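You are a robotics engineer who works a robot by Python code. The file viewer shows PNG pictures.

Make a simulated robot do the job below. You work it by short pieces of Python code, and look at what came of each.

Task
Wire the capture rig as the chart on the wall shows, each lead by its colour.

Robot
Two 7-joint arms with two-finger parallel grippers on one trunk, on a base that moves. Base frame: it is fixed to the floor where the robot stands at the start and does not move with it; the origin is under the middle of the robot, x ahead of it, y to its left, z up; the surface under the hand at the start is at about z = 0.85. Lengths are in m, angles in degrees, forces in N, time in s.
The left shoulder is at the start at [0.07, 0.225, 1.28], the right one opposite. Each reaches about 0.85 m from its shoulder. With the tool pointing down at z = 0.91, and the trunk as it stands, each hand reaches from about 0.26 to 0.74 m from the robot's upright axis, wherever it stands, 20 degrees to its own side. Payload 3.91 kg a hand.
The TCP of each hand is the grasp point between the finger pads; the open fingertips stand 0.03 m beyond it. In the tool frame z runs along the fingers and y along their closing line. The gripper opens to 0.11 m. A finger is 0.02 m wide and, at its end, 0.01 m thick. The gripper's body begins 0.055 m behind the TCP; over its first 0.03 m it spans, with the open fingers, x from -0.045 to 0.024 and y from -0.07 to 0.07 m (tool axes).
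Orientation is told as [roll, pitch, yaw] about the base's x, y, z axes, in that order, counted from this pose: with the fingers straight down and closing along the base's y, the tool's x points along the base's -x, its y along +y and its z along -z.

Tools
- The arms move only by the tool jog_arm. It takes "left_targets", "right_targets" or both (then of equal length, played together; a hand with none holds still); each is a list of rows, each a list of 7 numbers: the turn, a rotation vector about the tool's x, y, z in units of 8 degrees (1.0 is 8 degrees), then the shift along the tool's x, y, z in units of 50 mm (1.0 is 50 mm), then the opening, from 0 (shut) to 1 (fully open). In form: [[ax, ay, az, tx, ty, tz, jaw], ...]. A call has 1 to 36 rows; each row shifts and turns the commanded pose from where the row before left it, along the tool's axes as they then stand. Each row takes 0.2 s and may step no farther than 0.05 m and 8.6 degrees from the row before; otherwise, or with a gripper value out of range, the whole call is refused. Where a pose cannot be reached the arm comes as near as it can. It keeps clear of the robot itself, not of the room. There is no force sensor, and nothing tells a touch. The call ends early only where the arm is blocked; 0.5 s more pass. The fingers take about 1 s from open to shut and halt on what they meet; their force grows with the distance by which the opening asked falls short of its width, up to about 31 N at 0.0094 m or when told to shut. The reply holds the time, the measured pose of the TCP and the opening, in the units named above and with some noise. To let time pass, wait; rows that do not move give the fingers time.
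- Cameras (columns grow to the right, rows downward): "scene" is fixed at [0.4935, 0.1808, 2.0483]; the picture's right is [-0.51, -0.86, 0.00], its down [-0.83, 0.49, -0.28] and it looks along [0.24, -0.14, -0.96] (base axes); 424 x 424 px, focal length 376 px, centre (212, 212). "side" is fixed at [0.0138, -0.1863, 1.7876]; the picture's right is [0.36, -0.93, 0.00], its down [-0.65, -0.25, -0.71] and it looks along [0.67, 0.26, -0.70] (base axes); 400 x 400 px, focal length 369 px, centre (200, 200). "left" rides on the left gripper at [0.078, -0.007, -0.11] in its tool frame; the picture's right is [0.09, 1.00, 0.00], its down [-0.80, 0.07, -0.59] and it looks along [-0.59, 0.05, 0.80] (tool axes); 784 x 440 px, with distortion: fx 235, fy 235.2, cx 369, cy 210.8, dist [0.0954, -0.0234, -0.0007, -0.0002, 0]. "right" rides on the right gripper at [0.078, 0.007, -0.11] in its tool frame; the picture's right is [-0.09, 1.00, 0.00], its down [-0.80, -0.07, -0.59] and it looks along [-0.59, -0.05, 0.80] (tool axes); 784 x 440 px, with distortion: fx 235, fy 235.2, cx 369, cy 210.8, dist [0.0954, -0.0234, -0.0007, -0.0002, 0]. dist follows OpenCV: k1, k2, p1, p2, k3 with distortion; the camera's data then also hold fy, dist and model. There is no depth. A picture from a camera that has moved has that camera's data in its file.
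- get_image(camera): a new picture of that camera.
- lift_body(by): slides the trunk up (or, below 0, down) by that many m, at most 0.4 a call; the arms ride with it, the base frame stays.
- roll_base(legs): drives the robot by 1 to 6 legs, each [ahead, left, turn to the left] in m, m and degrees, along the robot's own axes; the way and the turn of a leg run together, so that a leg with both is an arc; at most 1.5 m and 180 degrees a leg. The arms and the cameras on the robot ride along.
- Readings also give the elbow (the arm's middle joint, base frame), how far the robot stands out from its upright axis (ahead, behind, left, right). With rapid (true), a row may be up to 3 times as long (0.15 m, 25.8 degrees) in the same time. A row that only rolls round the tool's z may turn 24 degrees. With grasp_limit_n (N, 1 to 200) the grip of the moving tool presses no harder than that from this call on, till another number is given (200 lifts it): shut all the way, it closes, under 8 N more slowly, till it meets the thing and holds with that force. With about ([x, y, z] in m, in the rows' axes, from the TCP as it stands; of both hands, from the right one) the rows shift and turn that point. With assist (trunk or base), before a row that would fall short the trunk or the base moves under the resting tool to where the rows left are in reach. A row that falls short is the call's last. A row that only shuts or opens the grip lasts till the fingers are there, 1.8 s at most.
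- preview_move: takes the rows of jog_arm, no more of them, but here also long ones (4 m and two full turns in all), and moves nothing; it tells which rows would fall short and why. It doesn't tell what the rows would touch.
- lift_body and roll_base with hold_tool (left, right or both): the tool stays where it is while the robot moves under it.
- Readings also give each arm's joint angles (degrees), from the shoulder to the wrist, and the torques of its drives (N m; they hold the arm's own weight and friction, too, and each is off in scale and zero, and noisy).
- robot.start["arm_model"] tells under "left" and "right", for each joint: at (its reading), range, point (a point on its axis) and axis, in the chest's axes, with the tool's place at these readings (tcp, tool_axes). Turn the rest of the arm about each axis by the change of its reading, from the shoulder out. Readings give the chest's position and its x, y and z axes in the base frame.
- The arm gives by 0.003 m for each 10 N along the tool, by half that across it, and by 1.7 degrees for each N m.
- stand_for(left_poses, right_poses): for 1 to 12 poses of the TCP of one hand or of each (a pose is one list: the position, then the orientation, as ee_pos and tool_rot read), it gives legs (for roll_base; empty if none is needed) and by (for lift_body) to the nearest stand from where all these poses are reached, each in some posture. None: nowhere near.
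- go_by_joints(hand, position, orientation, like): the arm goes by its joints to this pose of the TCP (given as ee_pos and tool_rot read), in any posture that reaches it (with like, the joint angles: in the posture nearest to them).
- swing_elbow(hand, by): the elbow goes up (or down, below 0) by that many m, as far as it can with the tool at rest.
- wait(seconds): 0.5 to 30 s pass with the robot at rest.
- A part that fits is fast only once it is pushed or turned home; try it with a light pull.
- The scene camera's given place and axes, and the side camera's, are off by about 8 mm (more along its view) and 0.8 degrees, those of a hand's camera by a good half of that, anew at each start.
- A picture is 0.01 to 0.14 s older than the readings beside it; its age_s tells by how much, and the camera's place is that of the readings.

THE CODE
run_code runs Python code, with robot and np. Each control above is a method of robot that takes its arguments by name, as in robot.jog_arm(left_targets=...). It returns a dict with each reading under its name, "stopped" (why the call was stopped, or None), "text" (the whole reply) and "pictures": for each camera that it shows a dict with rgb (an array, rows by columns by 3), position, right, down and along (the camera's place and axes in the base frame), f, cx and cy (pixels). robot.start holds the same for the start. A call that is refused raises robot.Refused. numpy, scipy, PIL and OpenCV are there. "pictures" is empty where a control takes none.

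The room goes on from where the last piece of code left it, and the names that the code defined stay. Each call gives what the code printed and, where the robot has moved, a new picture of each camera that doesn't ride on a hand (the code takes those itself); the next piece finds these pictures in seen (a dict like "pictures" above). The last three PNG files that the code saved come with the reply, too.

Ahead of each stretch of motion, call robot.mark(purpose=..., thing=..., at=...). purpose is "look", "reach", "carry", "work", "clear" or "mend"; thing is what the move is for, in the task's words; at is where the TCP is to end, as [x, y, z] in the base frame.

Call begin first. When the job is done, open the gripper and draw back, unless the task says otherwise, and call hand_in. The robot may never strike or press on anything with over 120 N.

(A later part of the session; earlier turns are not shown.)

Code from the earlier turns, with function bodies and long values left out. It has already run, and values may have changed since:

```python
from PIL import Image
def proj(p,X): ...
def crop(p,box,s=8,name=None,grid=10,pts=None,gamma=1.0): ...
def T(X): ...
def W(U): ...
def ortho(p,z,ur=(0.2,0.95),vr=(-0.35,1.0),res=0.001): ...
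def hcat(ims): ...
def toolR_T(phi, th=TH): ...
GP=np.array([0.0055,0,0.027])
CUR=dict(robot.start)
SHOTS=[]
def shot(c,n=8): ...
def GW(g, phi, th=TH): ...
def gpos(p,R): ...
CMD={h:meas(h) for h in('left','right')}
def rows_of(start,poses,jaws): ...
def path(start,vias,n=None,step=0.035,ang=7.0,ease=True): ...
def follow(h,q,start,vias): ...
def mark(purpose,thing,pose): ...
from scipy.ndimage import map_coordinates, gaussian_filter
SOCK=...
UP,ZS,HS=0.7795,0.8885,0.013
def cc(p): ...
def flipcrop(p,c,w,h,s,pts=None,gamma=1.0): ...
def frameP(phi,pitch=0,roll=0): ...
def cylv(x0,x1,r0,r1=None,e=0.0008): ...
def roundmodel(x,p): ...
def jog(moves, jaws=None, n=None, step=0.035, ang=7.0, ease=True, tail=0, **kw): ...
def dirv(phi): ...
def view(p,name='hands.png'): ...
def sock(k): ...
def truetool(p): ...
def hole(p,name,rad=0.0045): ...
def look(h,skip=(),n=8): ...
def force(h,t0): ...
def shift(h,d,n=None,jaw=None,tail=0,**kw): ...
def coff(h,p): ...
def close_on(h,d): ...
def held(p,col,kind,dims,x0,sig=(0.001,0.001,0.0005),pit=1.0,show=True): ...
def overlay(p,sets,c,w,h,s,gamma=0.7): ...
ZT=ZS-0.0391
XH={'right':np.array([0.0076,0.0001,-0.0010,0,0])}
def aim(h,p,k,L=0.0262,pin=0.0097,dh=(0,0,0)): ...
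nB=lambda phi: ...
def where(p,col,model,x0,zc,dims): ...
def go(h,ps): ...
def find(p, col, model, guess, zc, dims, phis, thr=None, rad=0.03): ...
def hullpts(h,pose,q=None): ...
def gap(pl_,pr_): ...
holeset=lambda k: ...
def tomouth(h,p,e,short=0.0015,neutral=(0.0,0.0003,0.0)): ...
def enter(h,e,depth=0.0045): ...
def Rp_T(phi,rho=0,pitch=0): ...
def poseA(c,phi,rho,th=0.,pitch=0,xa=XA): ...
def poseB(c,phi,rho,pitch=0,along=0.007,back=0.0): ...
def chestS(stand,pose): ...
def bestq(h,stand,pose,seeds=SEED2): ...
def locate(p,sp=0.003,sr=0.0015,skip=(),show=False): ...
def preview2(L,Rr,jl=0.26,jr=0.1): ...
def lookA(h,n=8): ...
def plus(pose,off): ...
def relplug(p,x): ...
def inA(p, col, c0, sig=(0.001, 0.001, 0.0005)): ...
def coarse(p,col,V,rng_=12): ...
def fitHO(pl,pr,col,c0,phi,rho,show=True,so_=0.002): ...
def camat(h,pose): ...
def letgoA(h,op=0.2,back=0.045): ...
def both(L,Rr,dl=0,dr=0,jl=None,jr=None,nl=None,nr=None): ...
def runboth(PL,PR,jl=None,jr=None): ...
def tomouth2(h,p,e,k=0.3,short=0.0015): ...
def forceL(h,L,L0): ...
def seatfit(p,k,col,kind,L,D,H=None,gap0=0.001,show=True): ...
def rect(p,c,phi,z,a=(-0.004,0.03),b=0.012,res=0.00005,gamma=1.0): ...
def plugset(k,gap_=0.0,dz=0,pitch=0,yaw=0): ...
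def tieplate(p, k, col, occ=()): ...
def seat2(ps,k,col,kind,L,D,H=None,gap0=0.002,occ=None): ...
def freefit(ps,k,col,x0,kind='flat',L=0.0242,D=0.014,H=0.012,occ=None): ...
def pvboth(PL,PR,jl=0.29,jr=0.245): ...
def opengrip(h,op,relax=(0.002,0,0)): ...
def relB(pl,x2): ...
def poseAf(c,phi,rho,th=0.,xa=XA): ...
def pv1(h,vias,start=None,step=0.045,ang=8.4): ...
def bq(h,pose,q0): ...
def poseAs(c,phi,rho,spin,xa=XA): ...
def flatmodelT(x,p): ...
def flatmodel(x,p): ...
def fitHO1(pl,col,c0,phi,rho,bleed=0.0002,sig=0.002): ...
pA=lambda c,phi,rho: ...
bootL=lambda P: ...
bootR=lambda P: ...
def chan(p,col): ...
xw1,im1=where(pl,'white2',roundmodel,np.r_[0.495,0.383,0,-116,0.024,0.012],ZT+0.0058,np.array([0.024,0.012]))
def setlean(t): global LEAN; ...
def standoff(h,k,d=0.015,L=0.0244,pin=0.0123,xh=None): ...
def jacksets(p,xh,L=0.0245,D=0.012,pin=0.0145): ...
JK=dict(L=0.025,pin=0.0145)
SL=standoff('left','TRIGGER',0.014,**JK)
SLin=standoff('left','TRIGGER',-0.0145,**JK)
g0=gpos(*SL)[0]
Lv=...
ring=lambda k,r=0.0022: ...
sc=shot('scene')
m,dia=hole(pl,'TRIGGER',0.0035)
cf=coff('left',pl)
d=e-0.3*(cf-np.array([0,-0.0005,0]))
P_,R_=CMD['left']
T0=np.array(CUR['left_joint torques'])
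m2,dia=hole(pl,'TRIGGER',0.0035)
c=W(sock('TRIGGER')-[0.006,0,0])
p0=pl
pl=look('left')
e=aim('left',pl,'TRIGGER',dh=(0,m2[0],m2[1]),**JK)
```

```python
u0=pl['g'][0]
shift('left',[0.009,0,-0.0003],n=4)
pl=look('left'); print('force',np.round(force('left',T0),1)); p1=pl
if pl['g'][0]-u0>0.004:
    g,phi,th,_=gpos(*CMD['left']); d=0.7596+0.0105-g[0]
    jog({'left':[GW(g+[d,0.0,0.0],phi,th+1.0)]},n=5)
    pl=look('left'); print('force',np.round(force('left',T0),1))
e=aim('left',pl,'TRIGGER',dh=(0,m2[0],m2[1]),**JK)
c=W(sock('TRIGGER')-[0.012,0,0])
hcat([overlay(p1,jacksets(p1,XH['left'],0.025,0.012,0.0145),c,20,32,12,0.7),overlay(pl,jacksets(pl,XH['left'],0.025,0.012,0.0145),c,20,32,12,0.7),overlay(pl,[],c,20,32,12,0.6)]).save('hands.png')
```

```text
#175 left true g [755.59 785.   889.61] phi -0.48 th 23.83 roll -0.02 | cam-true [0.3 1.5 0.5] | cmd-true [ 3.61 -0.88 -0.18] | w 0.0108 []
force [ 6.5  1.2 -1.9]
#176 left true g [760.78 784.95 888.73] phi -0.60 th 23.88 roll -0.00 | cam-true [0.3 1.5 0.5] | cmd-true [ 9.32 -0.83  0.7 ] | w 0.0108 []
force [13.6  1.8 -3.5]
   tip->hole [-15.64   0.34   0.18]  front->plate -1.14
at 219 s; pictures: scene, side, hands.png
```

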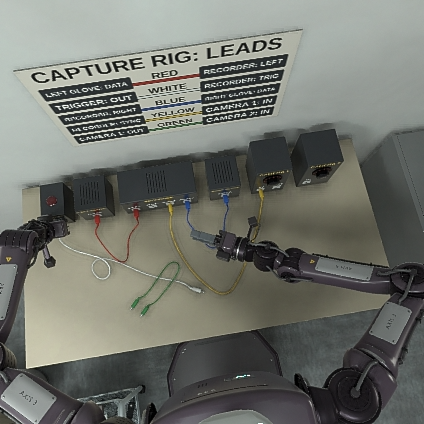

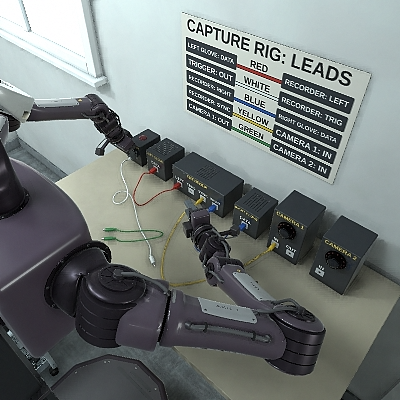

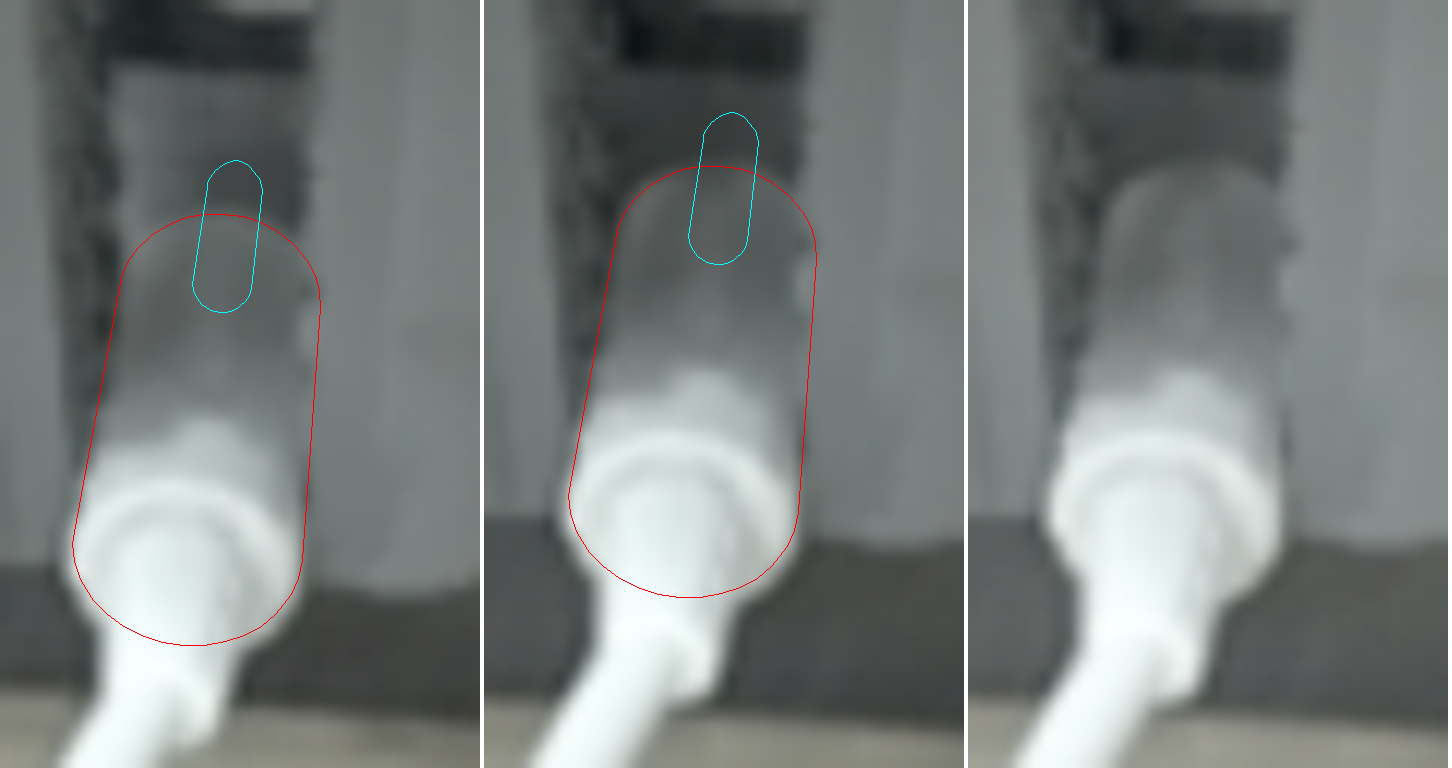

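```python
def edgez(p,k,v_off=0.0):
    # height of the plate's top edge in this picture against the model (mm)
    q=cc(p); s=sock(k); zs=np.arange(0.009,0.017,0.00005); out=[]
    for dv in np.arange(-0.002,0.0041,0.001):
        uv=proj(q,W(s+np.c_[np.zeros(len(zs)),np.full(len(zs),dv+v_off),zs])); g=map_coordinates(p['f32'].mean(2),uv.T[::-1],order=3); d=-np.gradient(g); w=np.clip(d-0.5*d.max(),0,None); out.append((zs*w).sum()/w.sum())
    X=s+[0,v_off+0.001,np.median(out)]; return round((np.median(out)-HS)*1e3,2),np.round(proj(q,W(X))[0],2)
print(edgez(p1,'TRIGGER'),edgez(pl,'TRIGGER')); pa=pl
g,phi,th,_=gpos(*CMD['left'])
jog({'left':[GW(g+[0.004,0.0,0.0002],phi,th+0.4)]},n=2)
pl=look('left'); print('force',np.round(force('left',T0),1),edgez(pl,'TRIGGER')); pb=pl
gt=(pl['g']+pa['g'])/2; mark('work','white plug: light pull',GW(gt,0))
jog({'left':[GW(gt+[-0.0035,-0.001,0.0004],-0.4,24)]},n=5)
pl=look('left'); print('force',np.round(force('left',T0),1),edgez(pl,'TRIGGER'))
hcat([flipcrop(p,(370,180),20,32,12,None,0.6) for p in(pa,pb,pl)]).save('hands.png')
```

```text
(np.float64(-0.15), array([368.16, 211.38])) (np.float64(-1.25), array([368.82, 207.39]))
#177 left true g [760.88 784.8  889.12] phi -0.57 th 23.69 roll 0.03 | cam-true [0.3 1.5 0.5] | cmd-true [13.22 -0.68  0.51] | w 0.0108 []
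force [18.9  1.6 -1.7] (np.float64(-0.96), array([369.06, 207.24]))
#178 left true g [760.26 784.56 889.48] phi -0.30 th 24.37 roll 0.02 | cam-true [0.3 1.5 0.5] | cmd-true [-2.93 -0.69 -0.16] | w 0.0108 []
force [-1.4 -1.1 -0.9] (np.float64(-0.55), array([369.2 , 207.62]))
at 221 s; pictures: scene, side, hands.png
```

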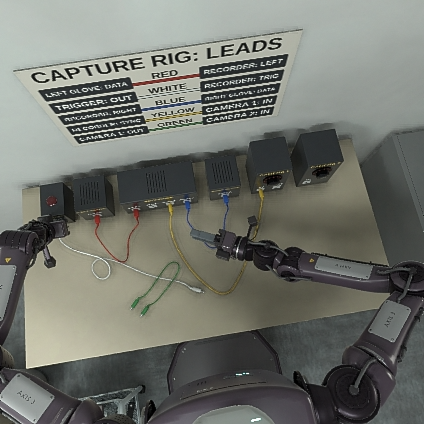

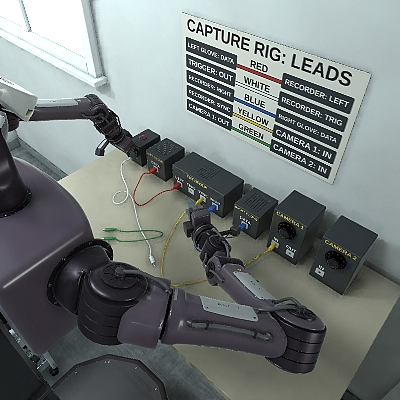

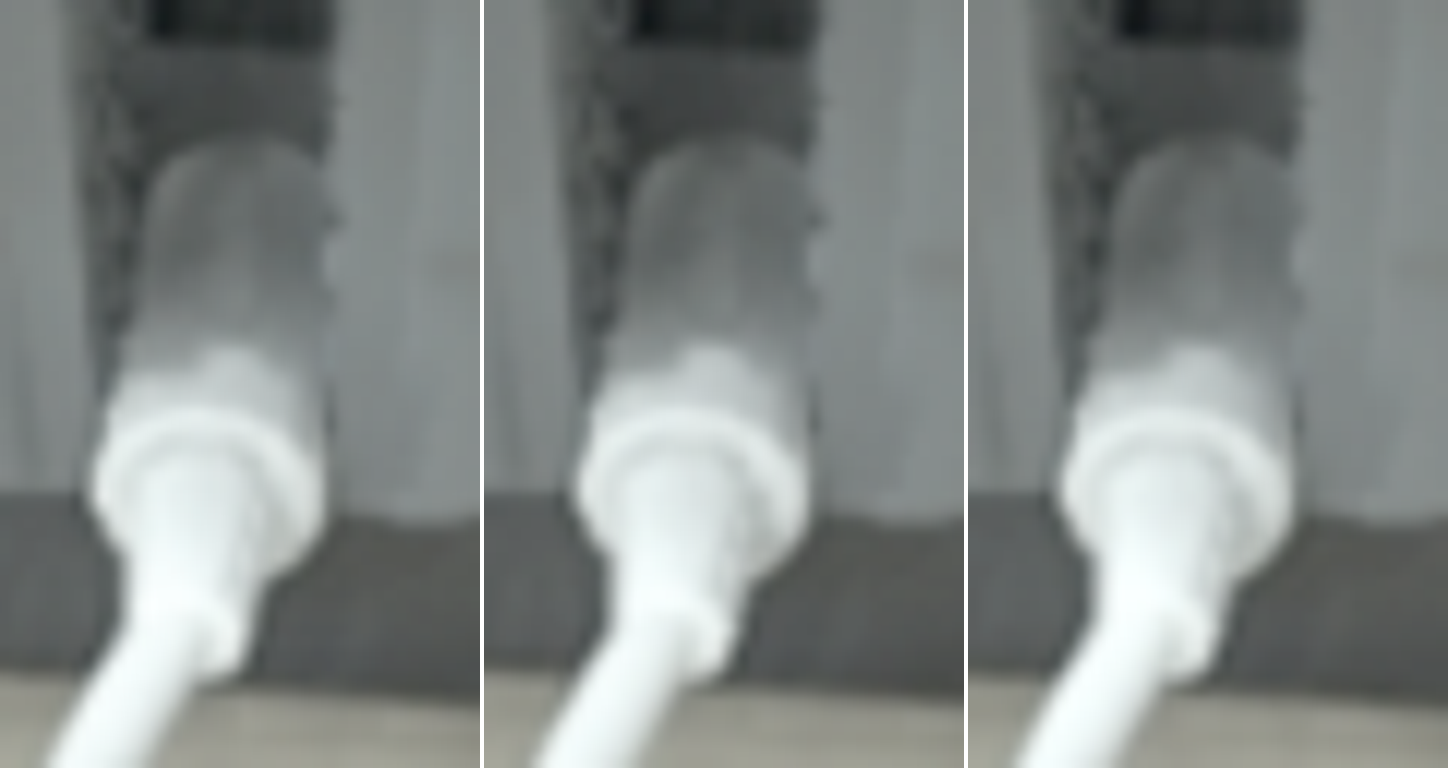

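```python
qL=np.array(CUR['left_joint angles']); qR=np.array(CUR['right_joint angles']); print(np.round(qL),np.round(qR))
GR35=lambda g,phi:GW(np.array(g,float),phi,35)
g2=np.array([0.458,0.551,ZT+0.0055]); gph=137
GPRE=GR35(g2-0.012*dirv(gph)+[0,0,0.04],gph)
Rv=[GR35((0.53,0.48,0.97),128),GPRE]
print(pv1('right',Rv+[GR35(g2-0.006*dirv(gph),gph)])); print(follow('right',qR,CMD['right'],Rv))
print([round(float(T(hullpts('right',b))[:,2].min()),3) for b in path(CMD['right'],Rv)])
q0=np.array([74,-8,-104,67,-57,21,28.])
for g_,ph in[((0.49,0.50,1.0),130),((0.52,0.43,1.15),115),((0.53,0.36,1.22),100),((0.53,0.25,1.22),80),((0.54,0.14,1.2),60),((0.58,0.05,1.1),40),((0.65,-0.01,0.98),15),((0.73,-0.026,0.889),0),((0.76,0.075,0.889),0)]:
    r_=bq('right',GR35(g_,ph),q0); print(g_,ph,r_); q0=np.array(r_[0],float)
for g_ in[(0.53,0.13),(0.56,0.08),(0.5,0.05)]:
    print(g_,[(ph,bq('right',GR35((*g_,0.856),ph),np.array([80,50,-100,100,-60,20,30.]))[1]) for ph in(30,60,90,110,130,150,170)])
```

```text
[  85.   57. -106.   68.  -46.   -0.  102.] [  67.   54. -109.  111.   19.    3.  -26.]
(15, 'every row is in reach')
([28, 19], [array([  90.1876,   10.7882, -101.3413,   85.6687,  -55.0666,   27.7067,   44.291 ]), array([  82.2468,   -3.8504, -106.5112,   76.2999,  -51.4796,   24.4874,   38.8761])])
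[0.952, 0.956, 0.962, 0.962, 0.961, 0.96, 0.959, 0.959, 0.96, 0.96, 0.961, 0.962, 0.964, 0.963, 0.947, 0.922, 0.901, 0.89]
(0.49, 0.5, 1.0) 130 ([89, 10, -94, 91, -61, 24, 48], 23, np.float64(0.0))
(0.52, 0.43, 1.15) 115 ([106, 27, -87, 104, -63, 34, 68], 20, np.float64(0.0))
(0.53, 0.36, 1.22) 100 ([116, 41, -85, 113, -64, 38, 82], 19, np.float64(0.0))
(0.53, 0.25, 1.22) 80 ([121, 64, -86, 125, -69, 36, 91], 15, np.float64(0.0))
(0.54, 0.14, 1.2) 60 ([124, 83, -88, 130, -77, 30, 91], 6, np.float64(0.0))
(0.58, 0.05, 1.1) 40 ([108, 96, -93, 127, -68, 11, 88], 16, np.float64(0.0))
(0.65, -0.01, 0.98) 15 ([90, 89, -101, 115, -45, -11, 97], 28, np.float64(0.0))
(0.73, -0.026, 0.889) 0 ([75, 70, -99, 94, -34, -19, 107], 48, np.float64(0.0))
(0.76, 0.075, 0.889) 0 ([71, 56, -91, 91, -41, -29, 114], 43, np.float64(0.0))
(0.53, 0.13) [(30, 15), (60, 24), (90, 37), (110, 26), (130, 17), (150, 11), (170, 8)]
(0.56, 0.08) [(30, 22), (60, 32), (90, 34), (110, 22), (130, 13), (150, 8), (170, 5)]
(0.5, 0.05) [(30, 16), (60, 26), (90, 36), (110, 22), (130, 13), (150, 8), (170, 5)]
at 221 s; pictures: scene, side
```

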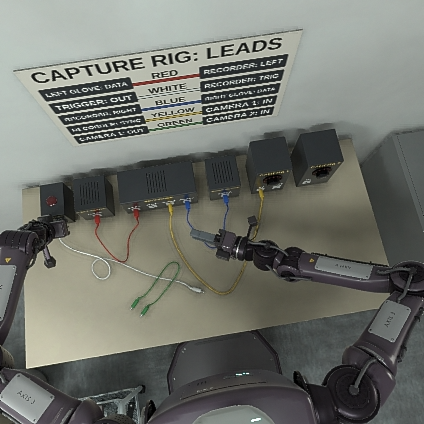

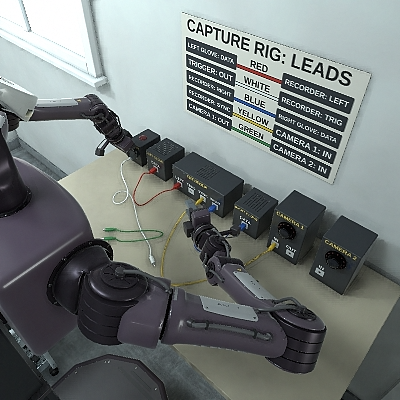

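```python
WL=GW(np.array([0.66,0.755,0.99]),-25)
mark('clear','white plug in TRIGGER: OUT',WL)
p_,R_=opengrip('left',0.26,(0.0012,0,0))
Lv=[(p_-R_[:,2]*0.03+W([-0.010,0,0]),R_),WL]
PL,PR=both(Lv,Rv,nl=9)
print(min(gap(a,b) for a,b in zip(PL,PR)))
mark('reach','green plug',GR35(g2,gph))
runboth(PL,PR,0.26,0.26)
setlean(35); COL='green'
pr=look('right',skip=tuple(SOCK)); view(pr)
DG=np.array([0.0262,0.0116])
xg,im=find(pr,'green',roundmodel,g2[:2],ZT+0.0055,DG,range(120,156,7),thr=12,rad=0.012); im.save('fit.png')
```

```text
0.15980139261388382
#179 right true g [467.49 544.01 896.24] phi 136.88 th 35.00 roll 0.01 | cam-true [0.5 1.2 0.5] | cmd-true [-0.72 -1.2  -0.91] | w 0.0289 []
  plug [453.5 557.2 855.3] phi 136.2 dims [26.2 11. ] cost 3.9 | from grasp point: along 19.2 left -0.1 z -40.9
at 226 s; pictures: scene, side, hands.png, fit.png
```

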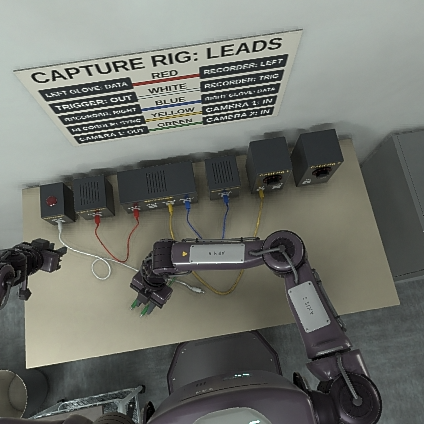

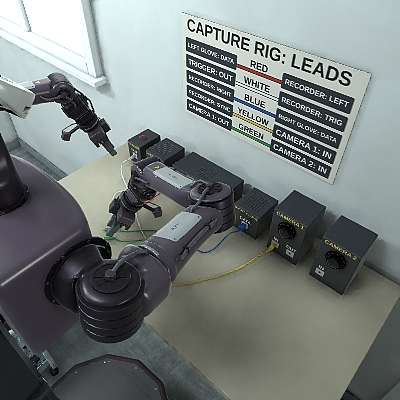

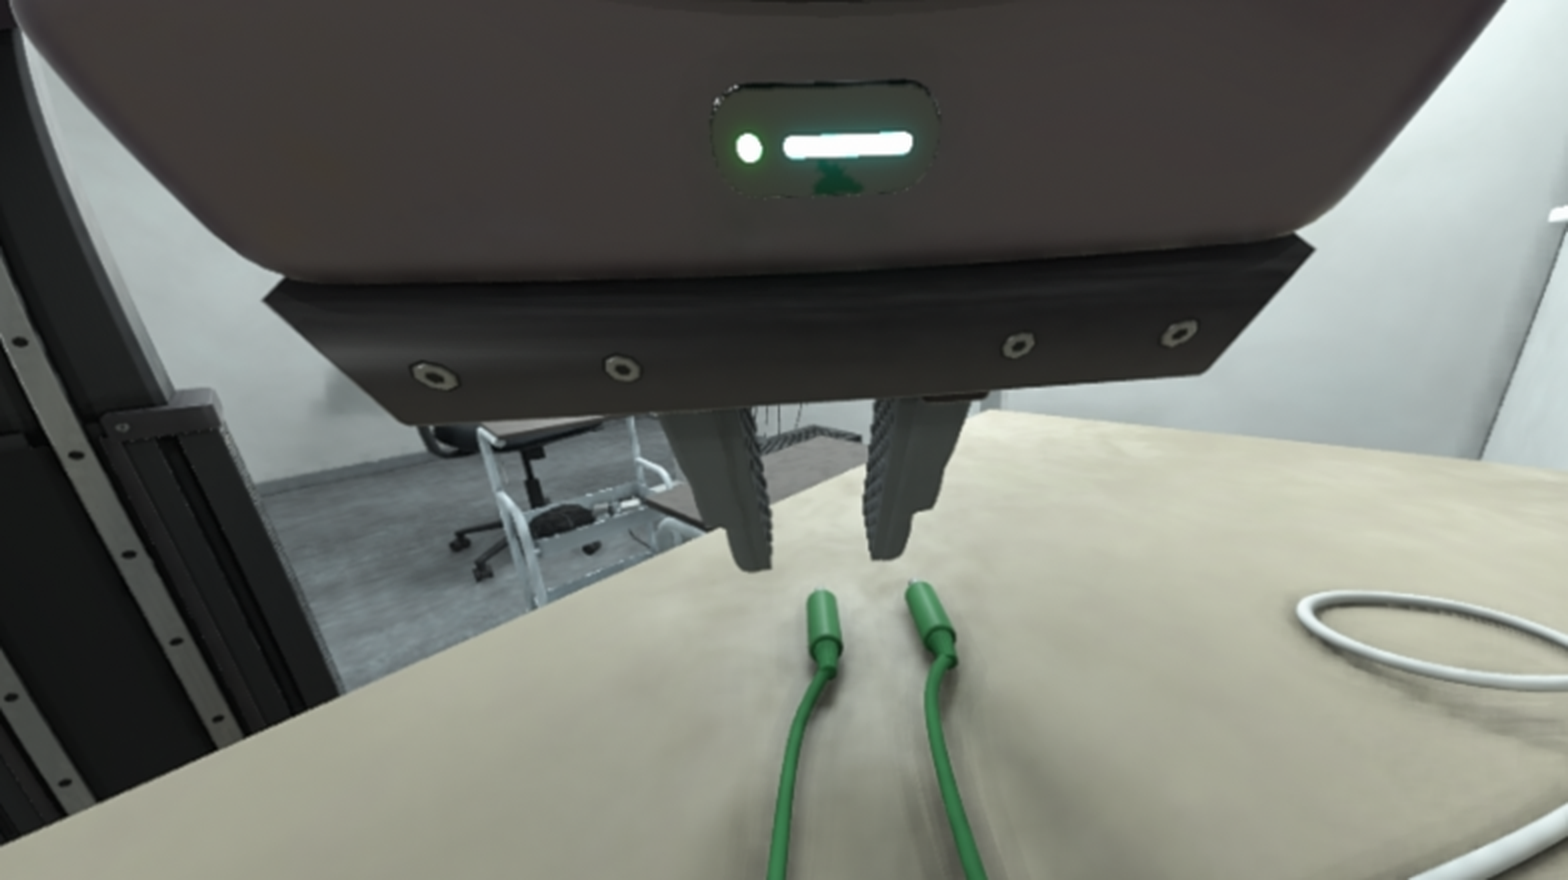

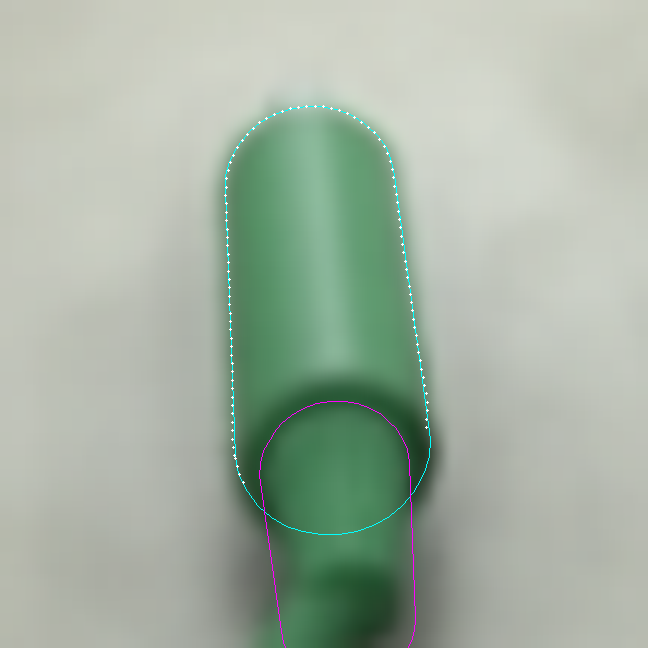

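```python
DG=np.array([0.0262,0.0111])
g=xg[:3]-0.0065*dirv(xg[3]); g[2]=0.8568; g=g+0.7*coff('right',pr); G=GW(g,xg[3]); mark('reach','green plug',G)
jog({'right':[GW(g-0.005*dirv(xg[3])+[0,0,0.02],xg[3]),G]},{'right':0.26},n=6)
pr=look('right',skip=tuple(SOCK))
xg,im2=where(pr,'green',roundmodel,xg,ZT+0.0055,DG)
# the earlier yellow grasp of this hand, for comparison
for p in SHOTS[18:23]: print(p['id'],p['cam'],p.get('w'),p.get('g'))
hcat([im2.resize((600,600)),overlay(pr,[],W(xg[:3]),50,42,7,1.0)]).save('hands.png')
```

```text
#180 right true g [457.64 553.09 855.64] phi 136.39 th 35.04 roll 0.14 | cam-true [0.5 1.2 0.5] | cmd-true [ 0.08 -1.24  0.52] | w 0.0289 []
  plug [455.3 554.7 855.3] phi 135.9 dims [26.1 10.8] cost 6.2 | from grasp point: along 2.8 left 0.4 z -0.3
18 scene None None
19 left 0.029 [0.7014 0.3982 0.9507]
20 right 0.11 [0.6267 0.1646 0.9255]
21 right 0.0287 [0.654  0.1518 0.8572]
22 right 0.0108 [0.6529 0.1535 0.8563]
at 228 s; pictures: scene, side, hands.png
```

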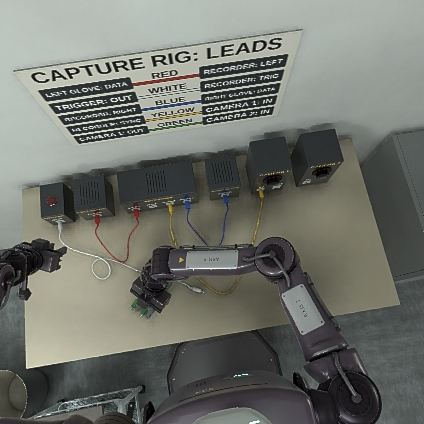

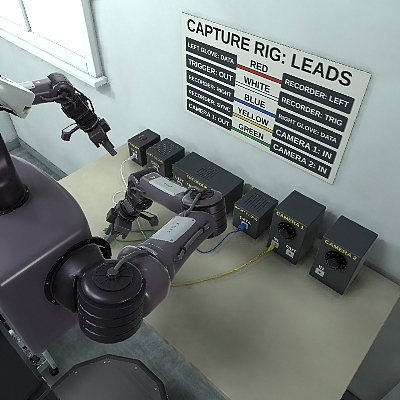

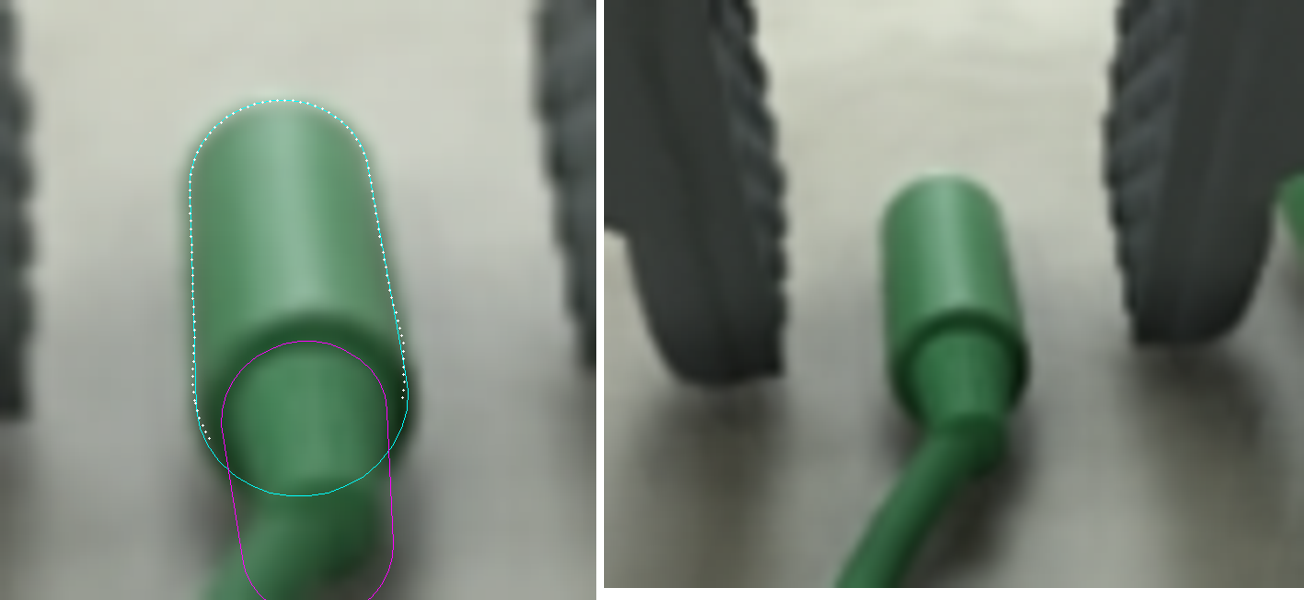

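```python
hcat([crop(p,(340,135,410,205),8,None,5,None,0.9) for p in(SHOTS[21],SHOTS[22],pr)]).save('hands.png')
xy_,_=where(SHOTS[21],'yellow',roundmodel,np.r_[SHOTS[21]['g']+0.006*dirv(gpos(*truetool(SHOTS[21]))[1]),gpos(*truetool(SHOTS[21]))[1],0.0262,0.011],ZT+0.0055,DG)
```

```text
plug [659.3 149.6 855.3] phi -28.1 dims [26.3 11.5] cost 3.2 | from grasp point: along 5.8 left 0.6 z -1.8
at 228 s; pictures: hands.png
```

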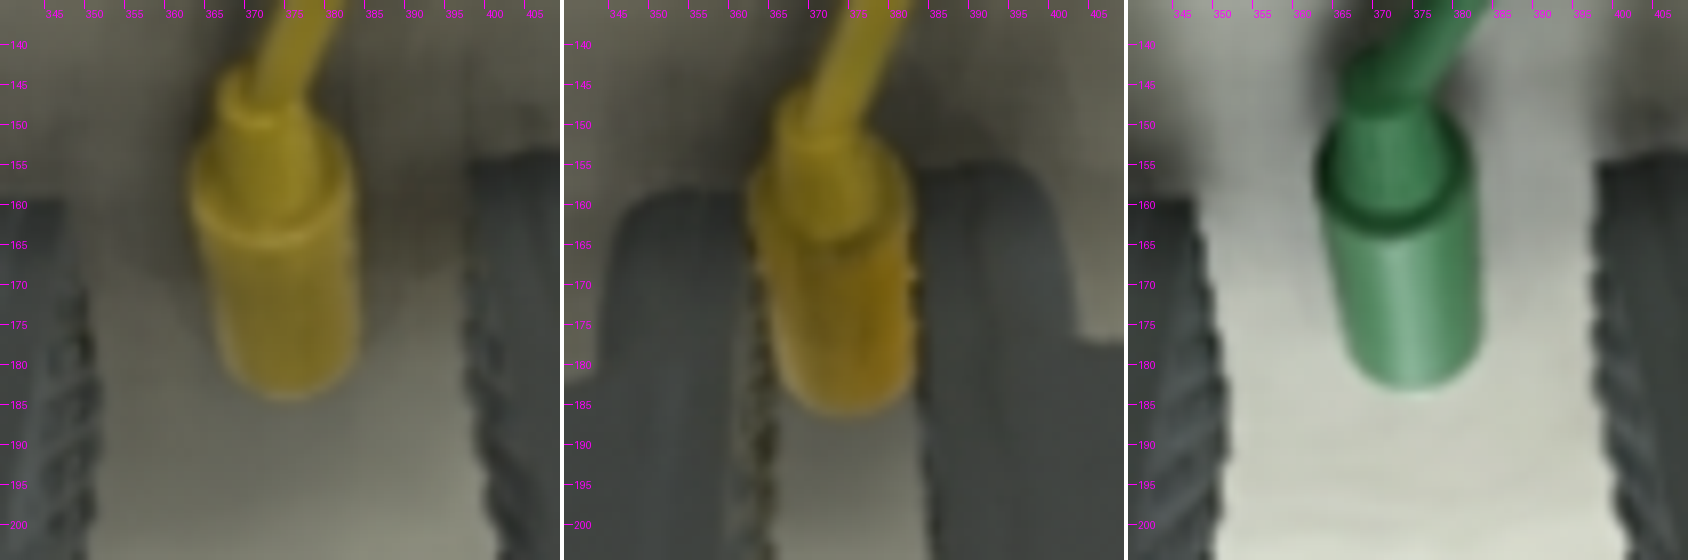

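```python
close_on('right',-0.002*dirv(136)+0.0003*nB(136)+[0,0,-0.0003])
pr=look('right',skip=tuple(SOCK))
xh,im=held(pr,'green','round',(0.0262,0.011),np.array([0.0062,0.0,-0.0005]),sig=(0.0015,0.001,0.0007))
xy2,_=held(SHOTS[22],'yellow','round',(0.0262,0.0113),np.array([0.0062,0.0,-0.0005]),sig=(0.0015,0.001,0.0007))
hcat([im.resize((560,560))]+[crop(p,(340,135,410,205),8,None,5,None,0.9) for p in(SHOTS[22],pr)]).save('hands.png')
BR=dict(L=0.0262,pin=0.0097)
XH['right']=np.array([xh[0],0.0,xh[2],0,0])
SR=standoff('right','C2IN',0.015,**BR); SRin=standoff('right','C2IN',-0.0097,**BR); g0=gpos(*SR)[0]
Rv=[GW(np.array([0.463,0.546,0.90]),136),GW(np.array([0.49,0.51,1.05]),128),GW(np.array([0.515,0.44,1.19]),116),GW(np.array([0.53,0.32,1.235]),98),GW(np.array([0.545,0.19,1.215]),74),GW(np.array([0.575,0.08,1.11]),46),GW(np.array([0.64,0.0,0.985]),16),GW(g0+[-0.04,0.002,0.022],2),GW(g0+[-0.012,0,0.001],0),SR]
P=path(CMD['right'],Rv); print(len(P),min(gap(CMD['left'],b) for b in P)); print(robot.preview_move(right_targets=rows_of(CMD['right'],P,[0]*len(P)))['text'])
print([ (round(float(T(hullpts('right',b))[:,0].max()),3)) for b in P])
```

```text
#181 right true g [458.95 551.94 855.82] phi 136.44 th 35.00 roll 0.25 | cam-true [0.5 1.2 0.5] | cmd-true [ 0.   -1.7   0.04] | w 0.0104 []
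 held [ 5.33 -0.13 -0.88 -0.   -0.12 11.  ] 0.41 31
 held [ 6.29  0.04 -0.26 -0.02  0.14 11.32] 0.4 36
33 0.15442238502909958
every row is in reach
[0.602, 0.604, 0.607, 0.61, 0.614, 0.617, 0.619, 0.62, 0.621, 0.621, 0.621, 0.616, 0.614, 0.611, 0.608, 0.603, 0.601, 0.604, 0.606, 0.608, 0.611, 0.613, 0.616, 0.62, 0.626, 0.634, 0.647, 0.661, 0.676, 0.694, 0.714, 0.736, 0.749]
at 229 s; pictures: scene, side, hands.png
```

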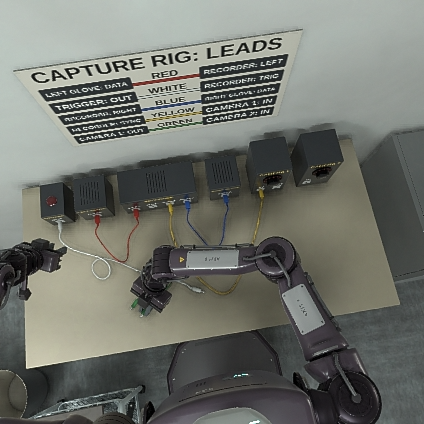

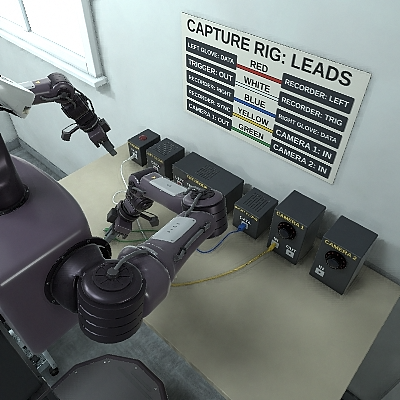

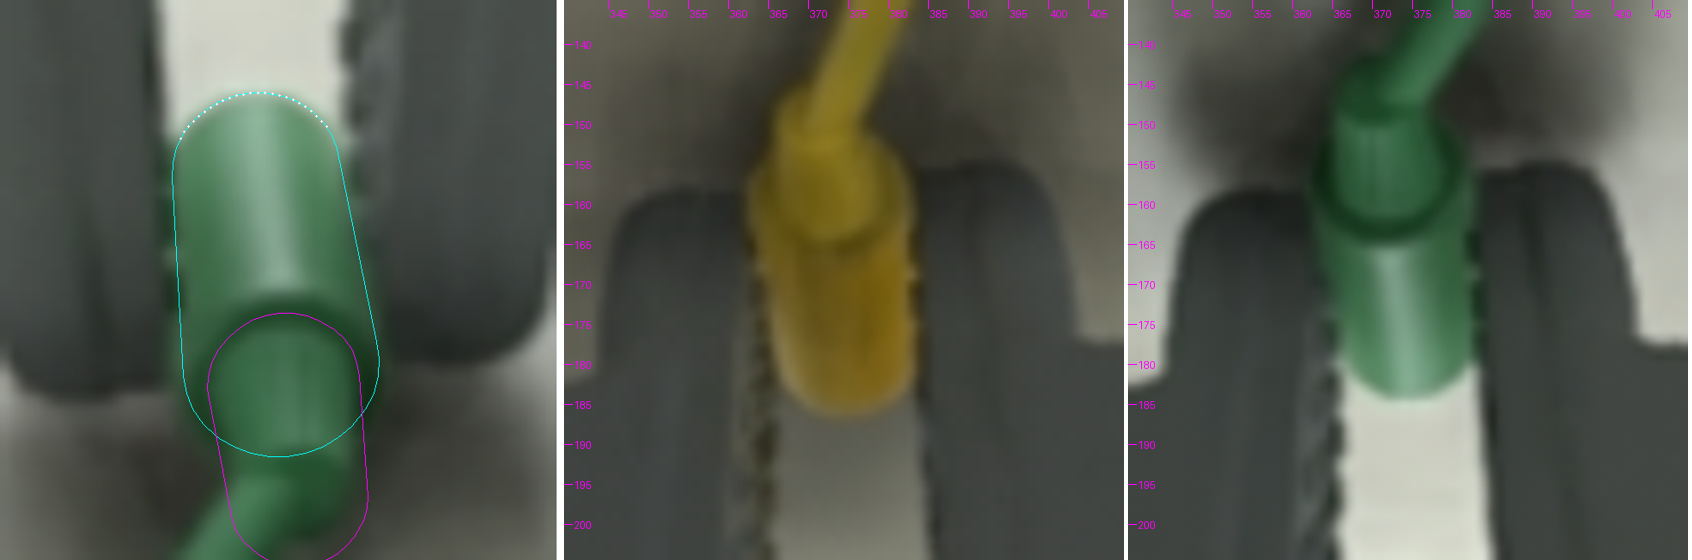

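```python
mark('carry','green lead to CAMERA 2: IN',SR)
jog({'right':Rv[:3]+[GW(np.array([0.523,0.385,1.222]),108)]},step=0.032)
sd=shot('side'); sc=shot('scene'); pl=shot('left'); print(CUR['right_grip_width'])
hcat([Image.fromarray(sd['rgb'][100:330,60:290]).resize((805,805),Image.LANCZOS),Image.fromarray(sc['rgb'][150:380,60:290]).resize((805,805),Image.LANCZOS)]).save('fixed.png'); view(pl)
```

```text
0.0103
at 234 s; pictures: scene, side, fixed.png, hands.png
```

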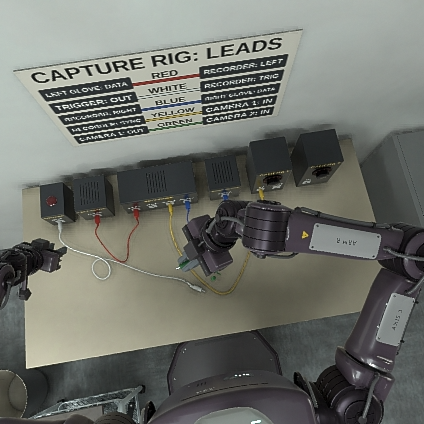

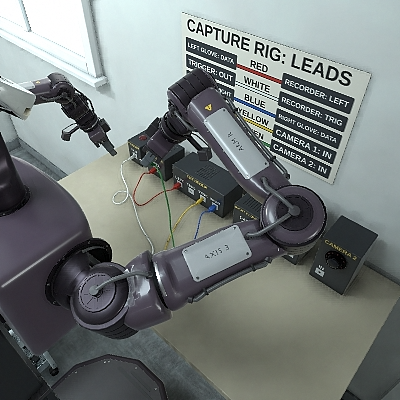

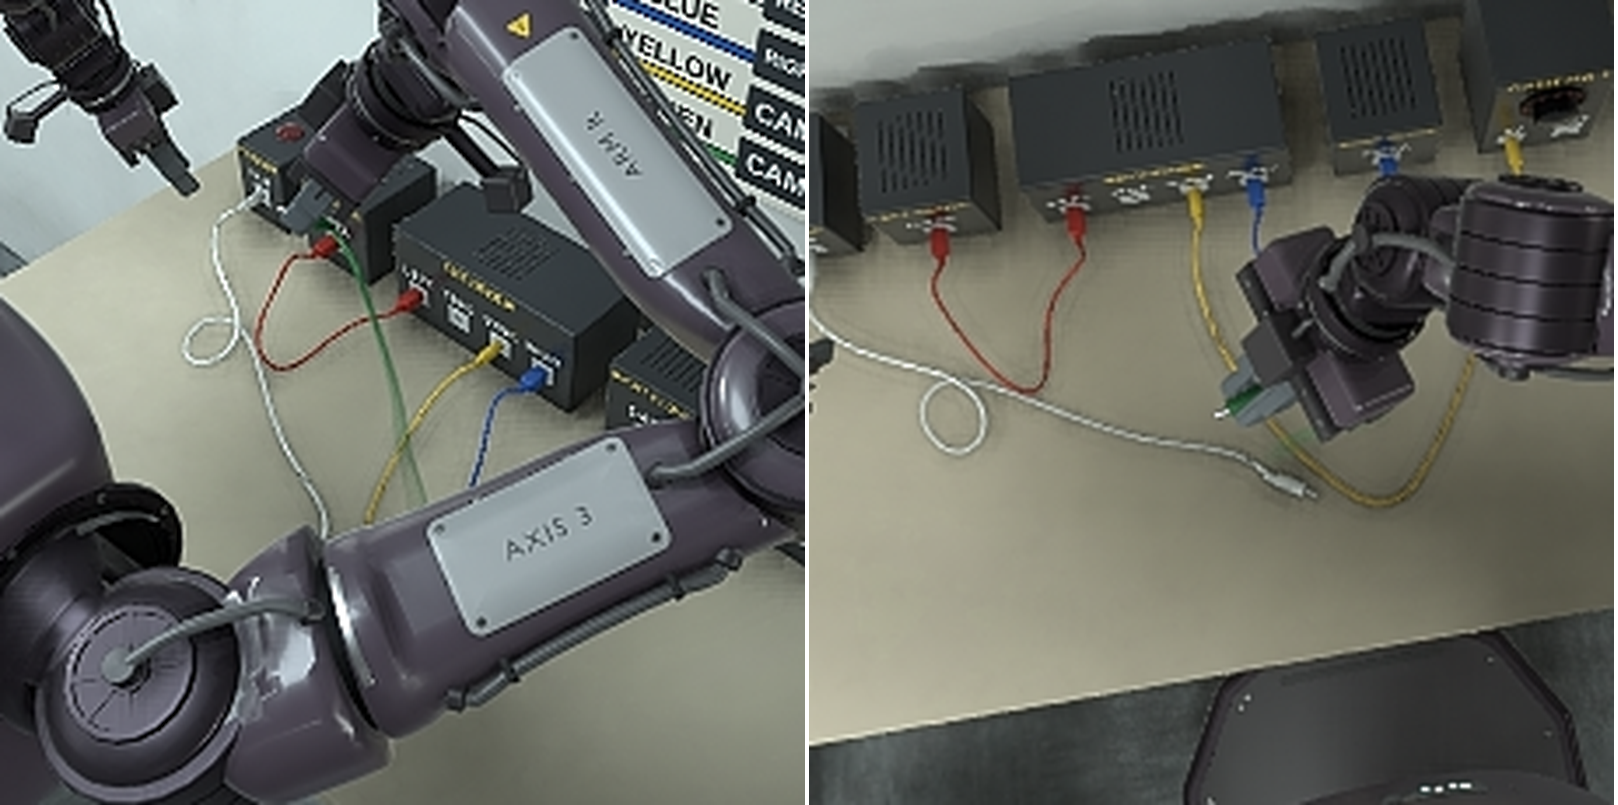

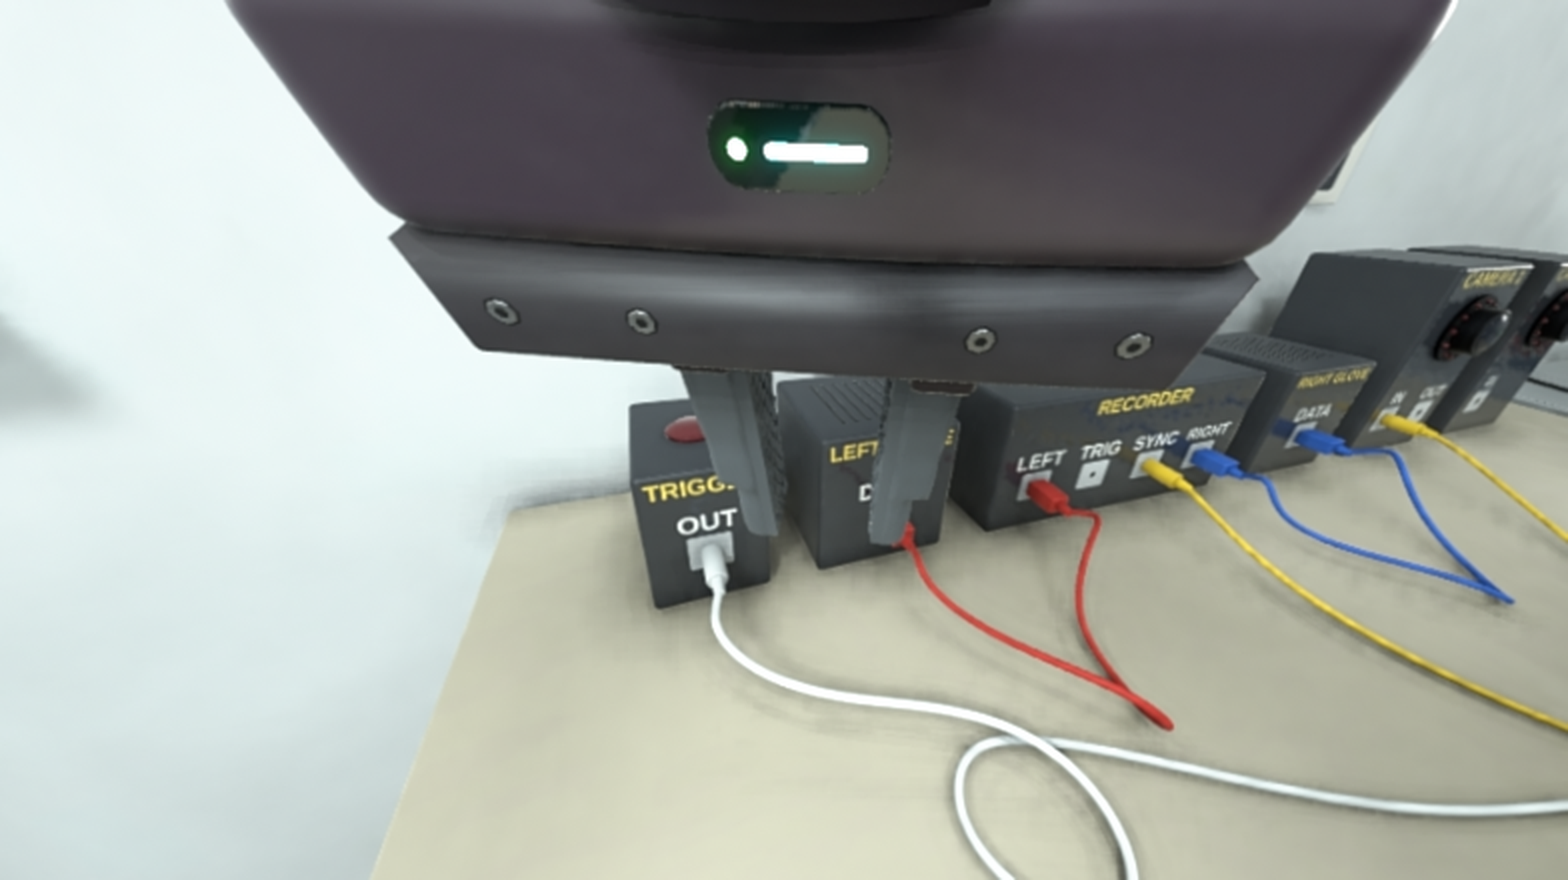

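```python
p=SHOTS[167]; q=cc(p); chy=chan(p,'yellow'); cw=xw1[:3]; ph=xw1[3]
for a in np.arange(-0.03,0.031,0.01):
    bs=np.arange(0.005,0.06,0.0002); X=np.array([cw[0],cw[1],ZT+0.0022])+a*dirv(ph)+bs[:,None]*nB(ph)
    v=map_coordinates(chy,proj(q,W(X)).T[::-1],order=1); k=v>(v.max()+np.median(v))/2
    print('along %.0f: yellow from %.1f to %.1f'%(a*1e3,bs[k].min()*1e3,bs[k].max()*1e3))
w1=cw.copy(); GL=lambda g,phi:GW(np.array(g,float),phi,24)
Lv=[GL((0.57,0.59,0.985),-70),GL(w1-0.012*dirv(ph)+[0,0,0.035],ph)]
Rv2=Rv[3:]
PL,PR=both(Lv,Rv2,dl=7,nl=17,nr=24)
print([round(float(gap(a,b)),2) for a,b in zip(PL,PR)]); print(pvboth(PL,PR,0.2,0))
```

```text
along -30: yellow from 47.2 to 54.0
along -20: yellow from 41.4 to 48.0
along -10: yellow from 35.6 to 42.0
along 0: yellow from 30.4 to 36.8
along 10: yellow from 25.6 to 32.0
along 20: yellow from 21.0 to 27.6
along 30: yellow from 17.4 to 23.6
[0.33, 0.35, 0.38, 0.41, 0.44, 0.47, 0.49, 0.51, 0.51, 0.5, 0.5, 0.49, 0.49, 0.48, 0.48, 0.47, 0.47, 0.46, 0.43, 0.41, 0.39, 0.36, 0.33, 0.33]
every row is in reach
at 238 s; pictures: scene, side
```

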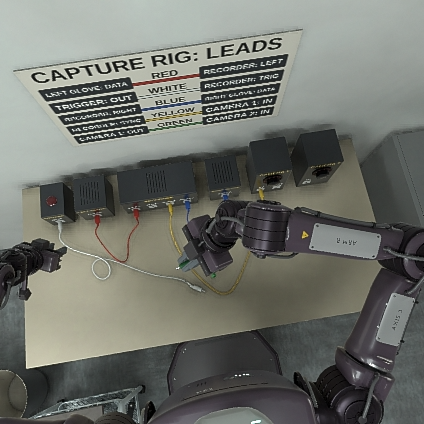

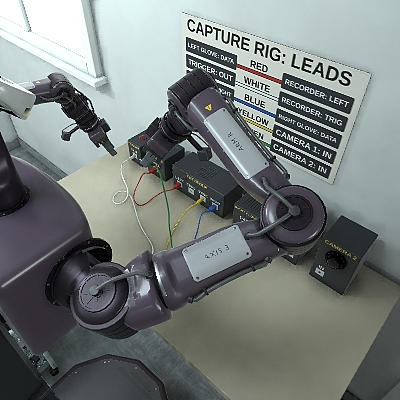

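```python
mark('carry','green lead to CAMERA 2: IN',SR)
runboth(PL,PR,0.24,0.0)
pr=look('right')
xh,im=held(pr,'green','round',(0.0262,0.011),XH['right'][:3],sig=(0.0007,0.001,0.0005))
m,dia=hole(pr,'C2IN',0.0045); print(m,dia)
e=aim('right',pr,'C2IN',**BR)
def barrelsets(p,xh): 
    P_,R_=truetool(p); Rp=R_@toolR_T(0).T; Rq=Rp@frameP(xh[3],xh[4]); c=P_+R_@GP+Rp@xh[:3]
    return [(cylv(-0.0131,0.0131,0.0055)@Rq.T+c,(255,0,0)),(cylv(0.0131,0.0228,0.00275)@Rq.T+c,(0,255,255))]
c=W(sock('C2IN')-[0.02,0,0])
hcat([overlay(pr,barrelsets(pr,XH['right'])+[ring('C2IN',0.0032)],c,26,40,10,0.8),overlay(pr,[],c,26,40,10,0.8)]).save('hands.png')
sc=shot('scene'); ortho(cc(sc),ZT+0.004).save('ortho.png')
```

```text
#185 right true g [738.38 -23.97 891.47] phi 0.09 th 35.32 roll 0.05 | cam-true [ 0.7   0.04 -0.47] | cmd-true [-3.58 -1.95 -1.66] | w 0.0104 ['C1OUT']
 held [ 5.25  0.62 -0.95 -0.05  0.05 11.  ] 0.2 7
[ 0.0006 -0.0016] 0.007641385052564395
   tip->hole [11.42 -2.   -1.82]  front->plate 21.12
at 244 s; pictures: scene, side, hands.png, ortho.png
```

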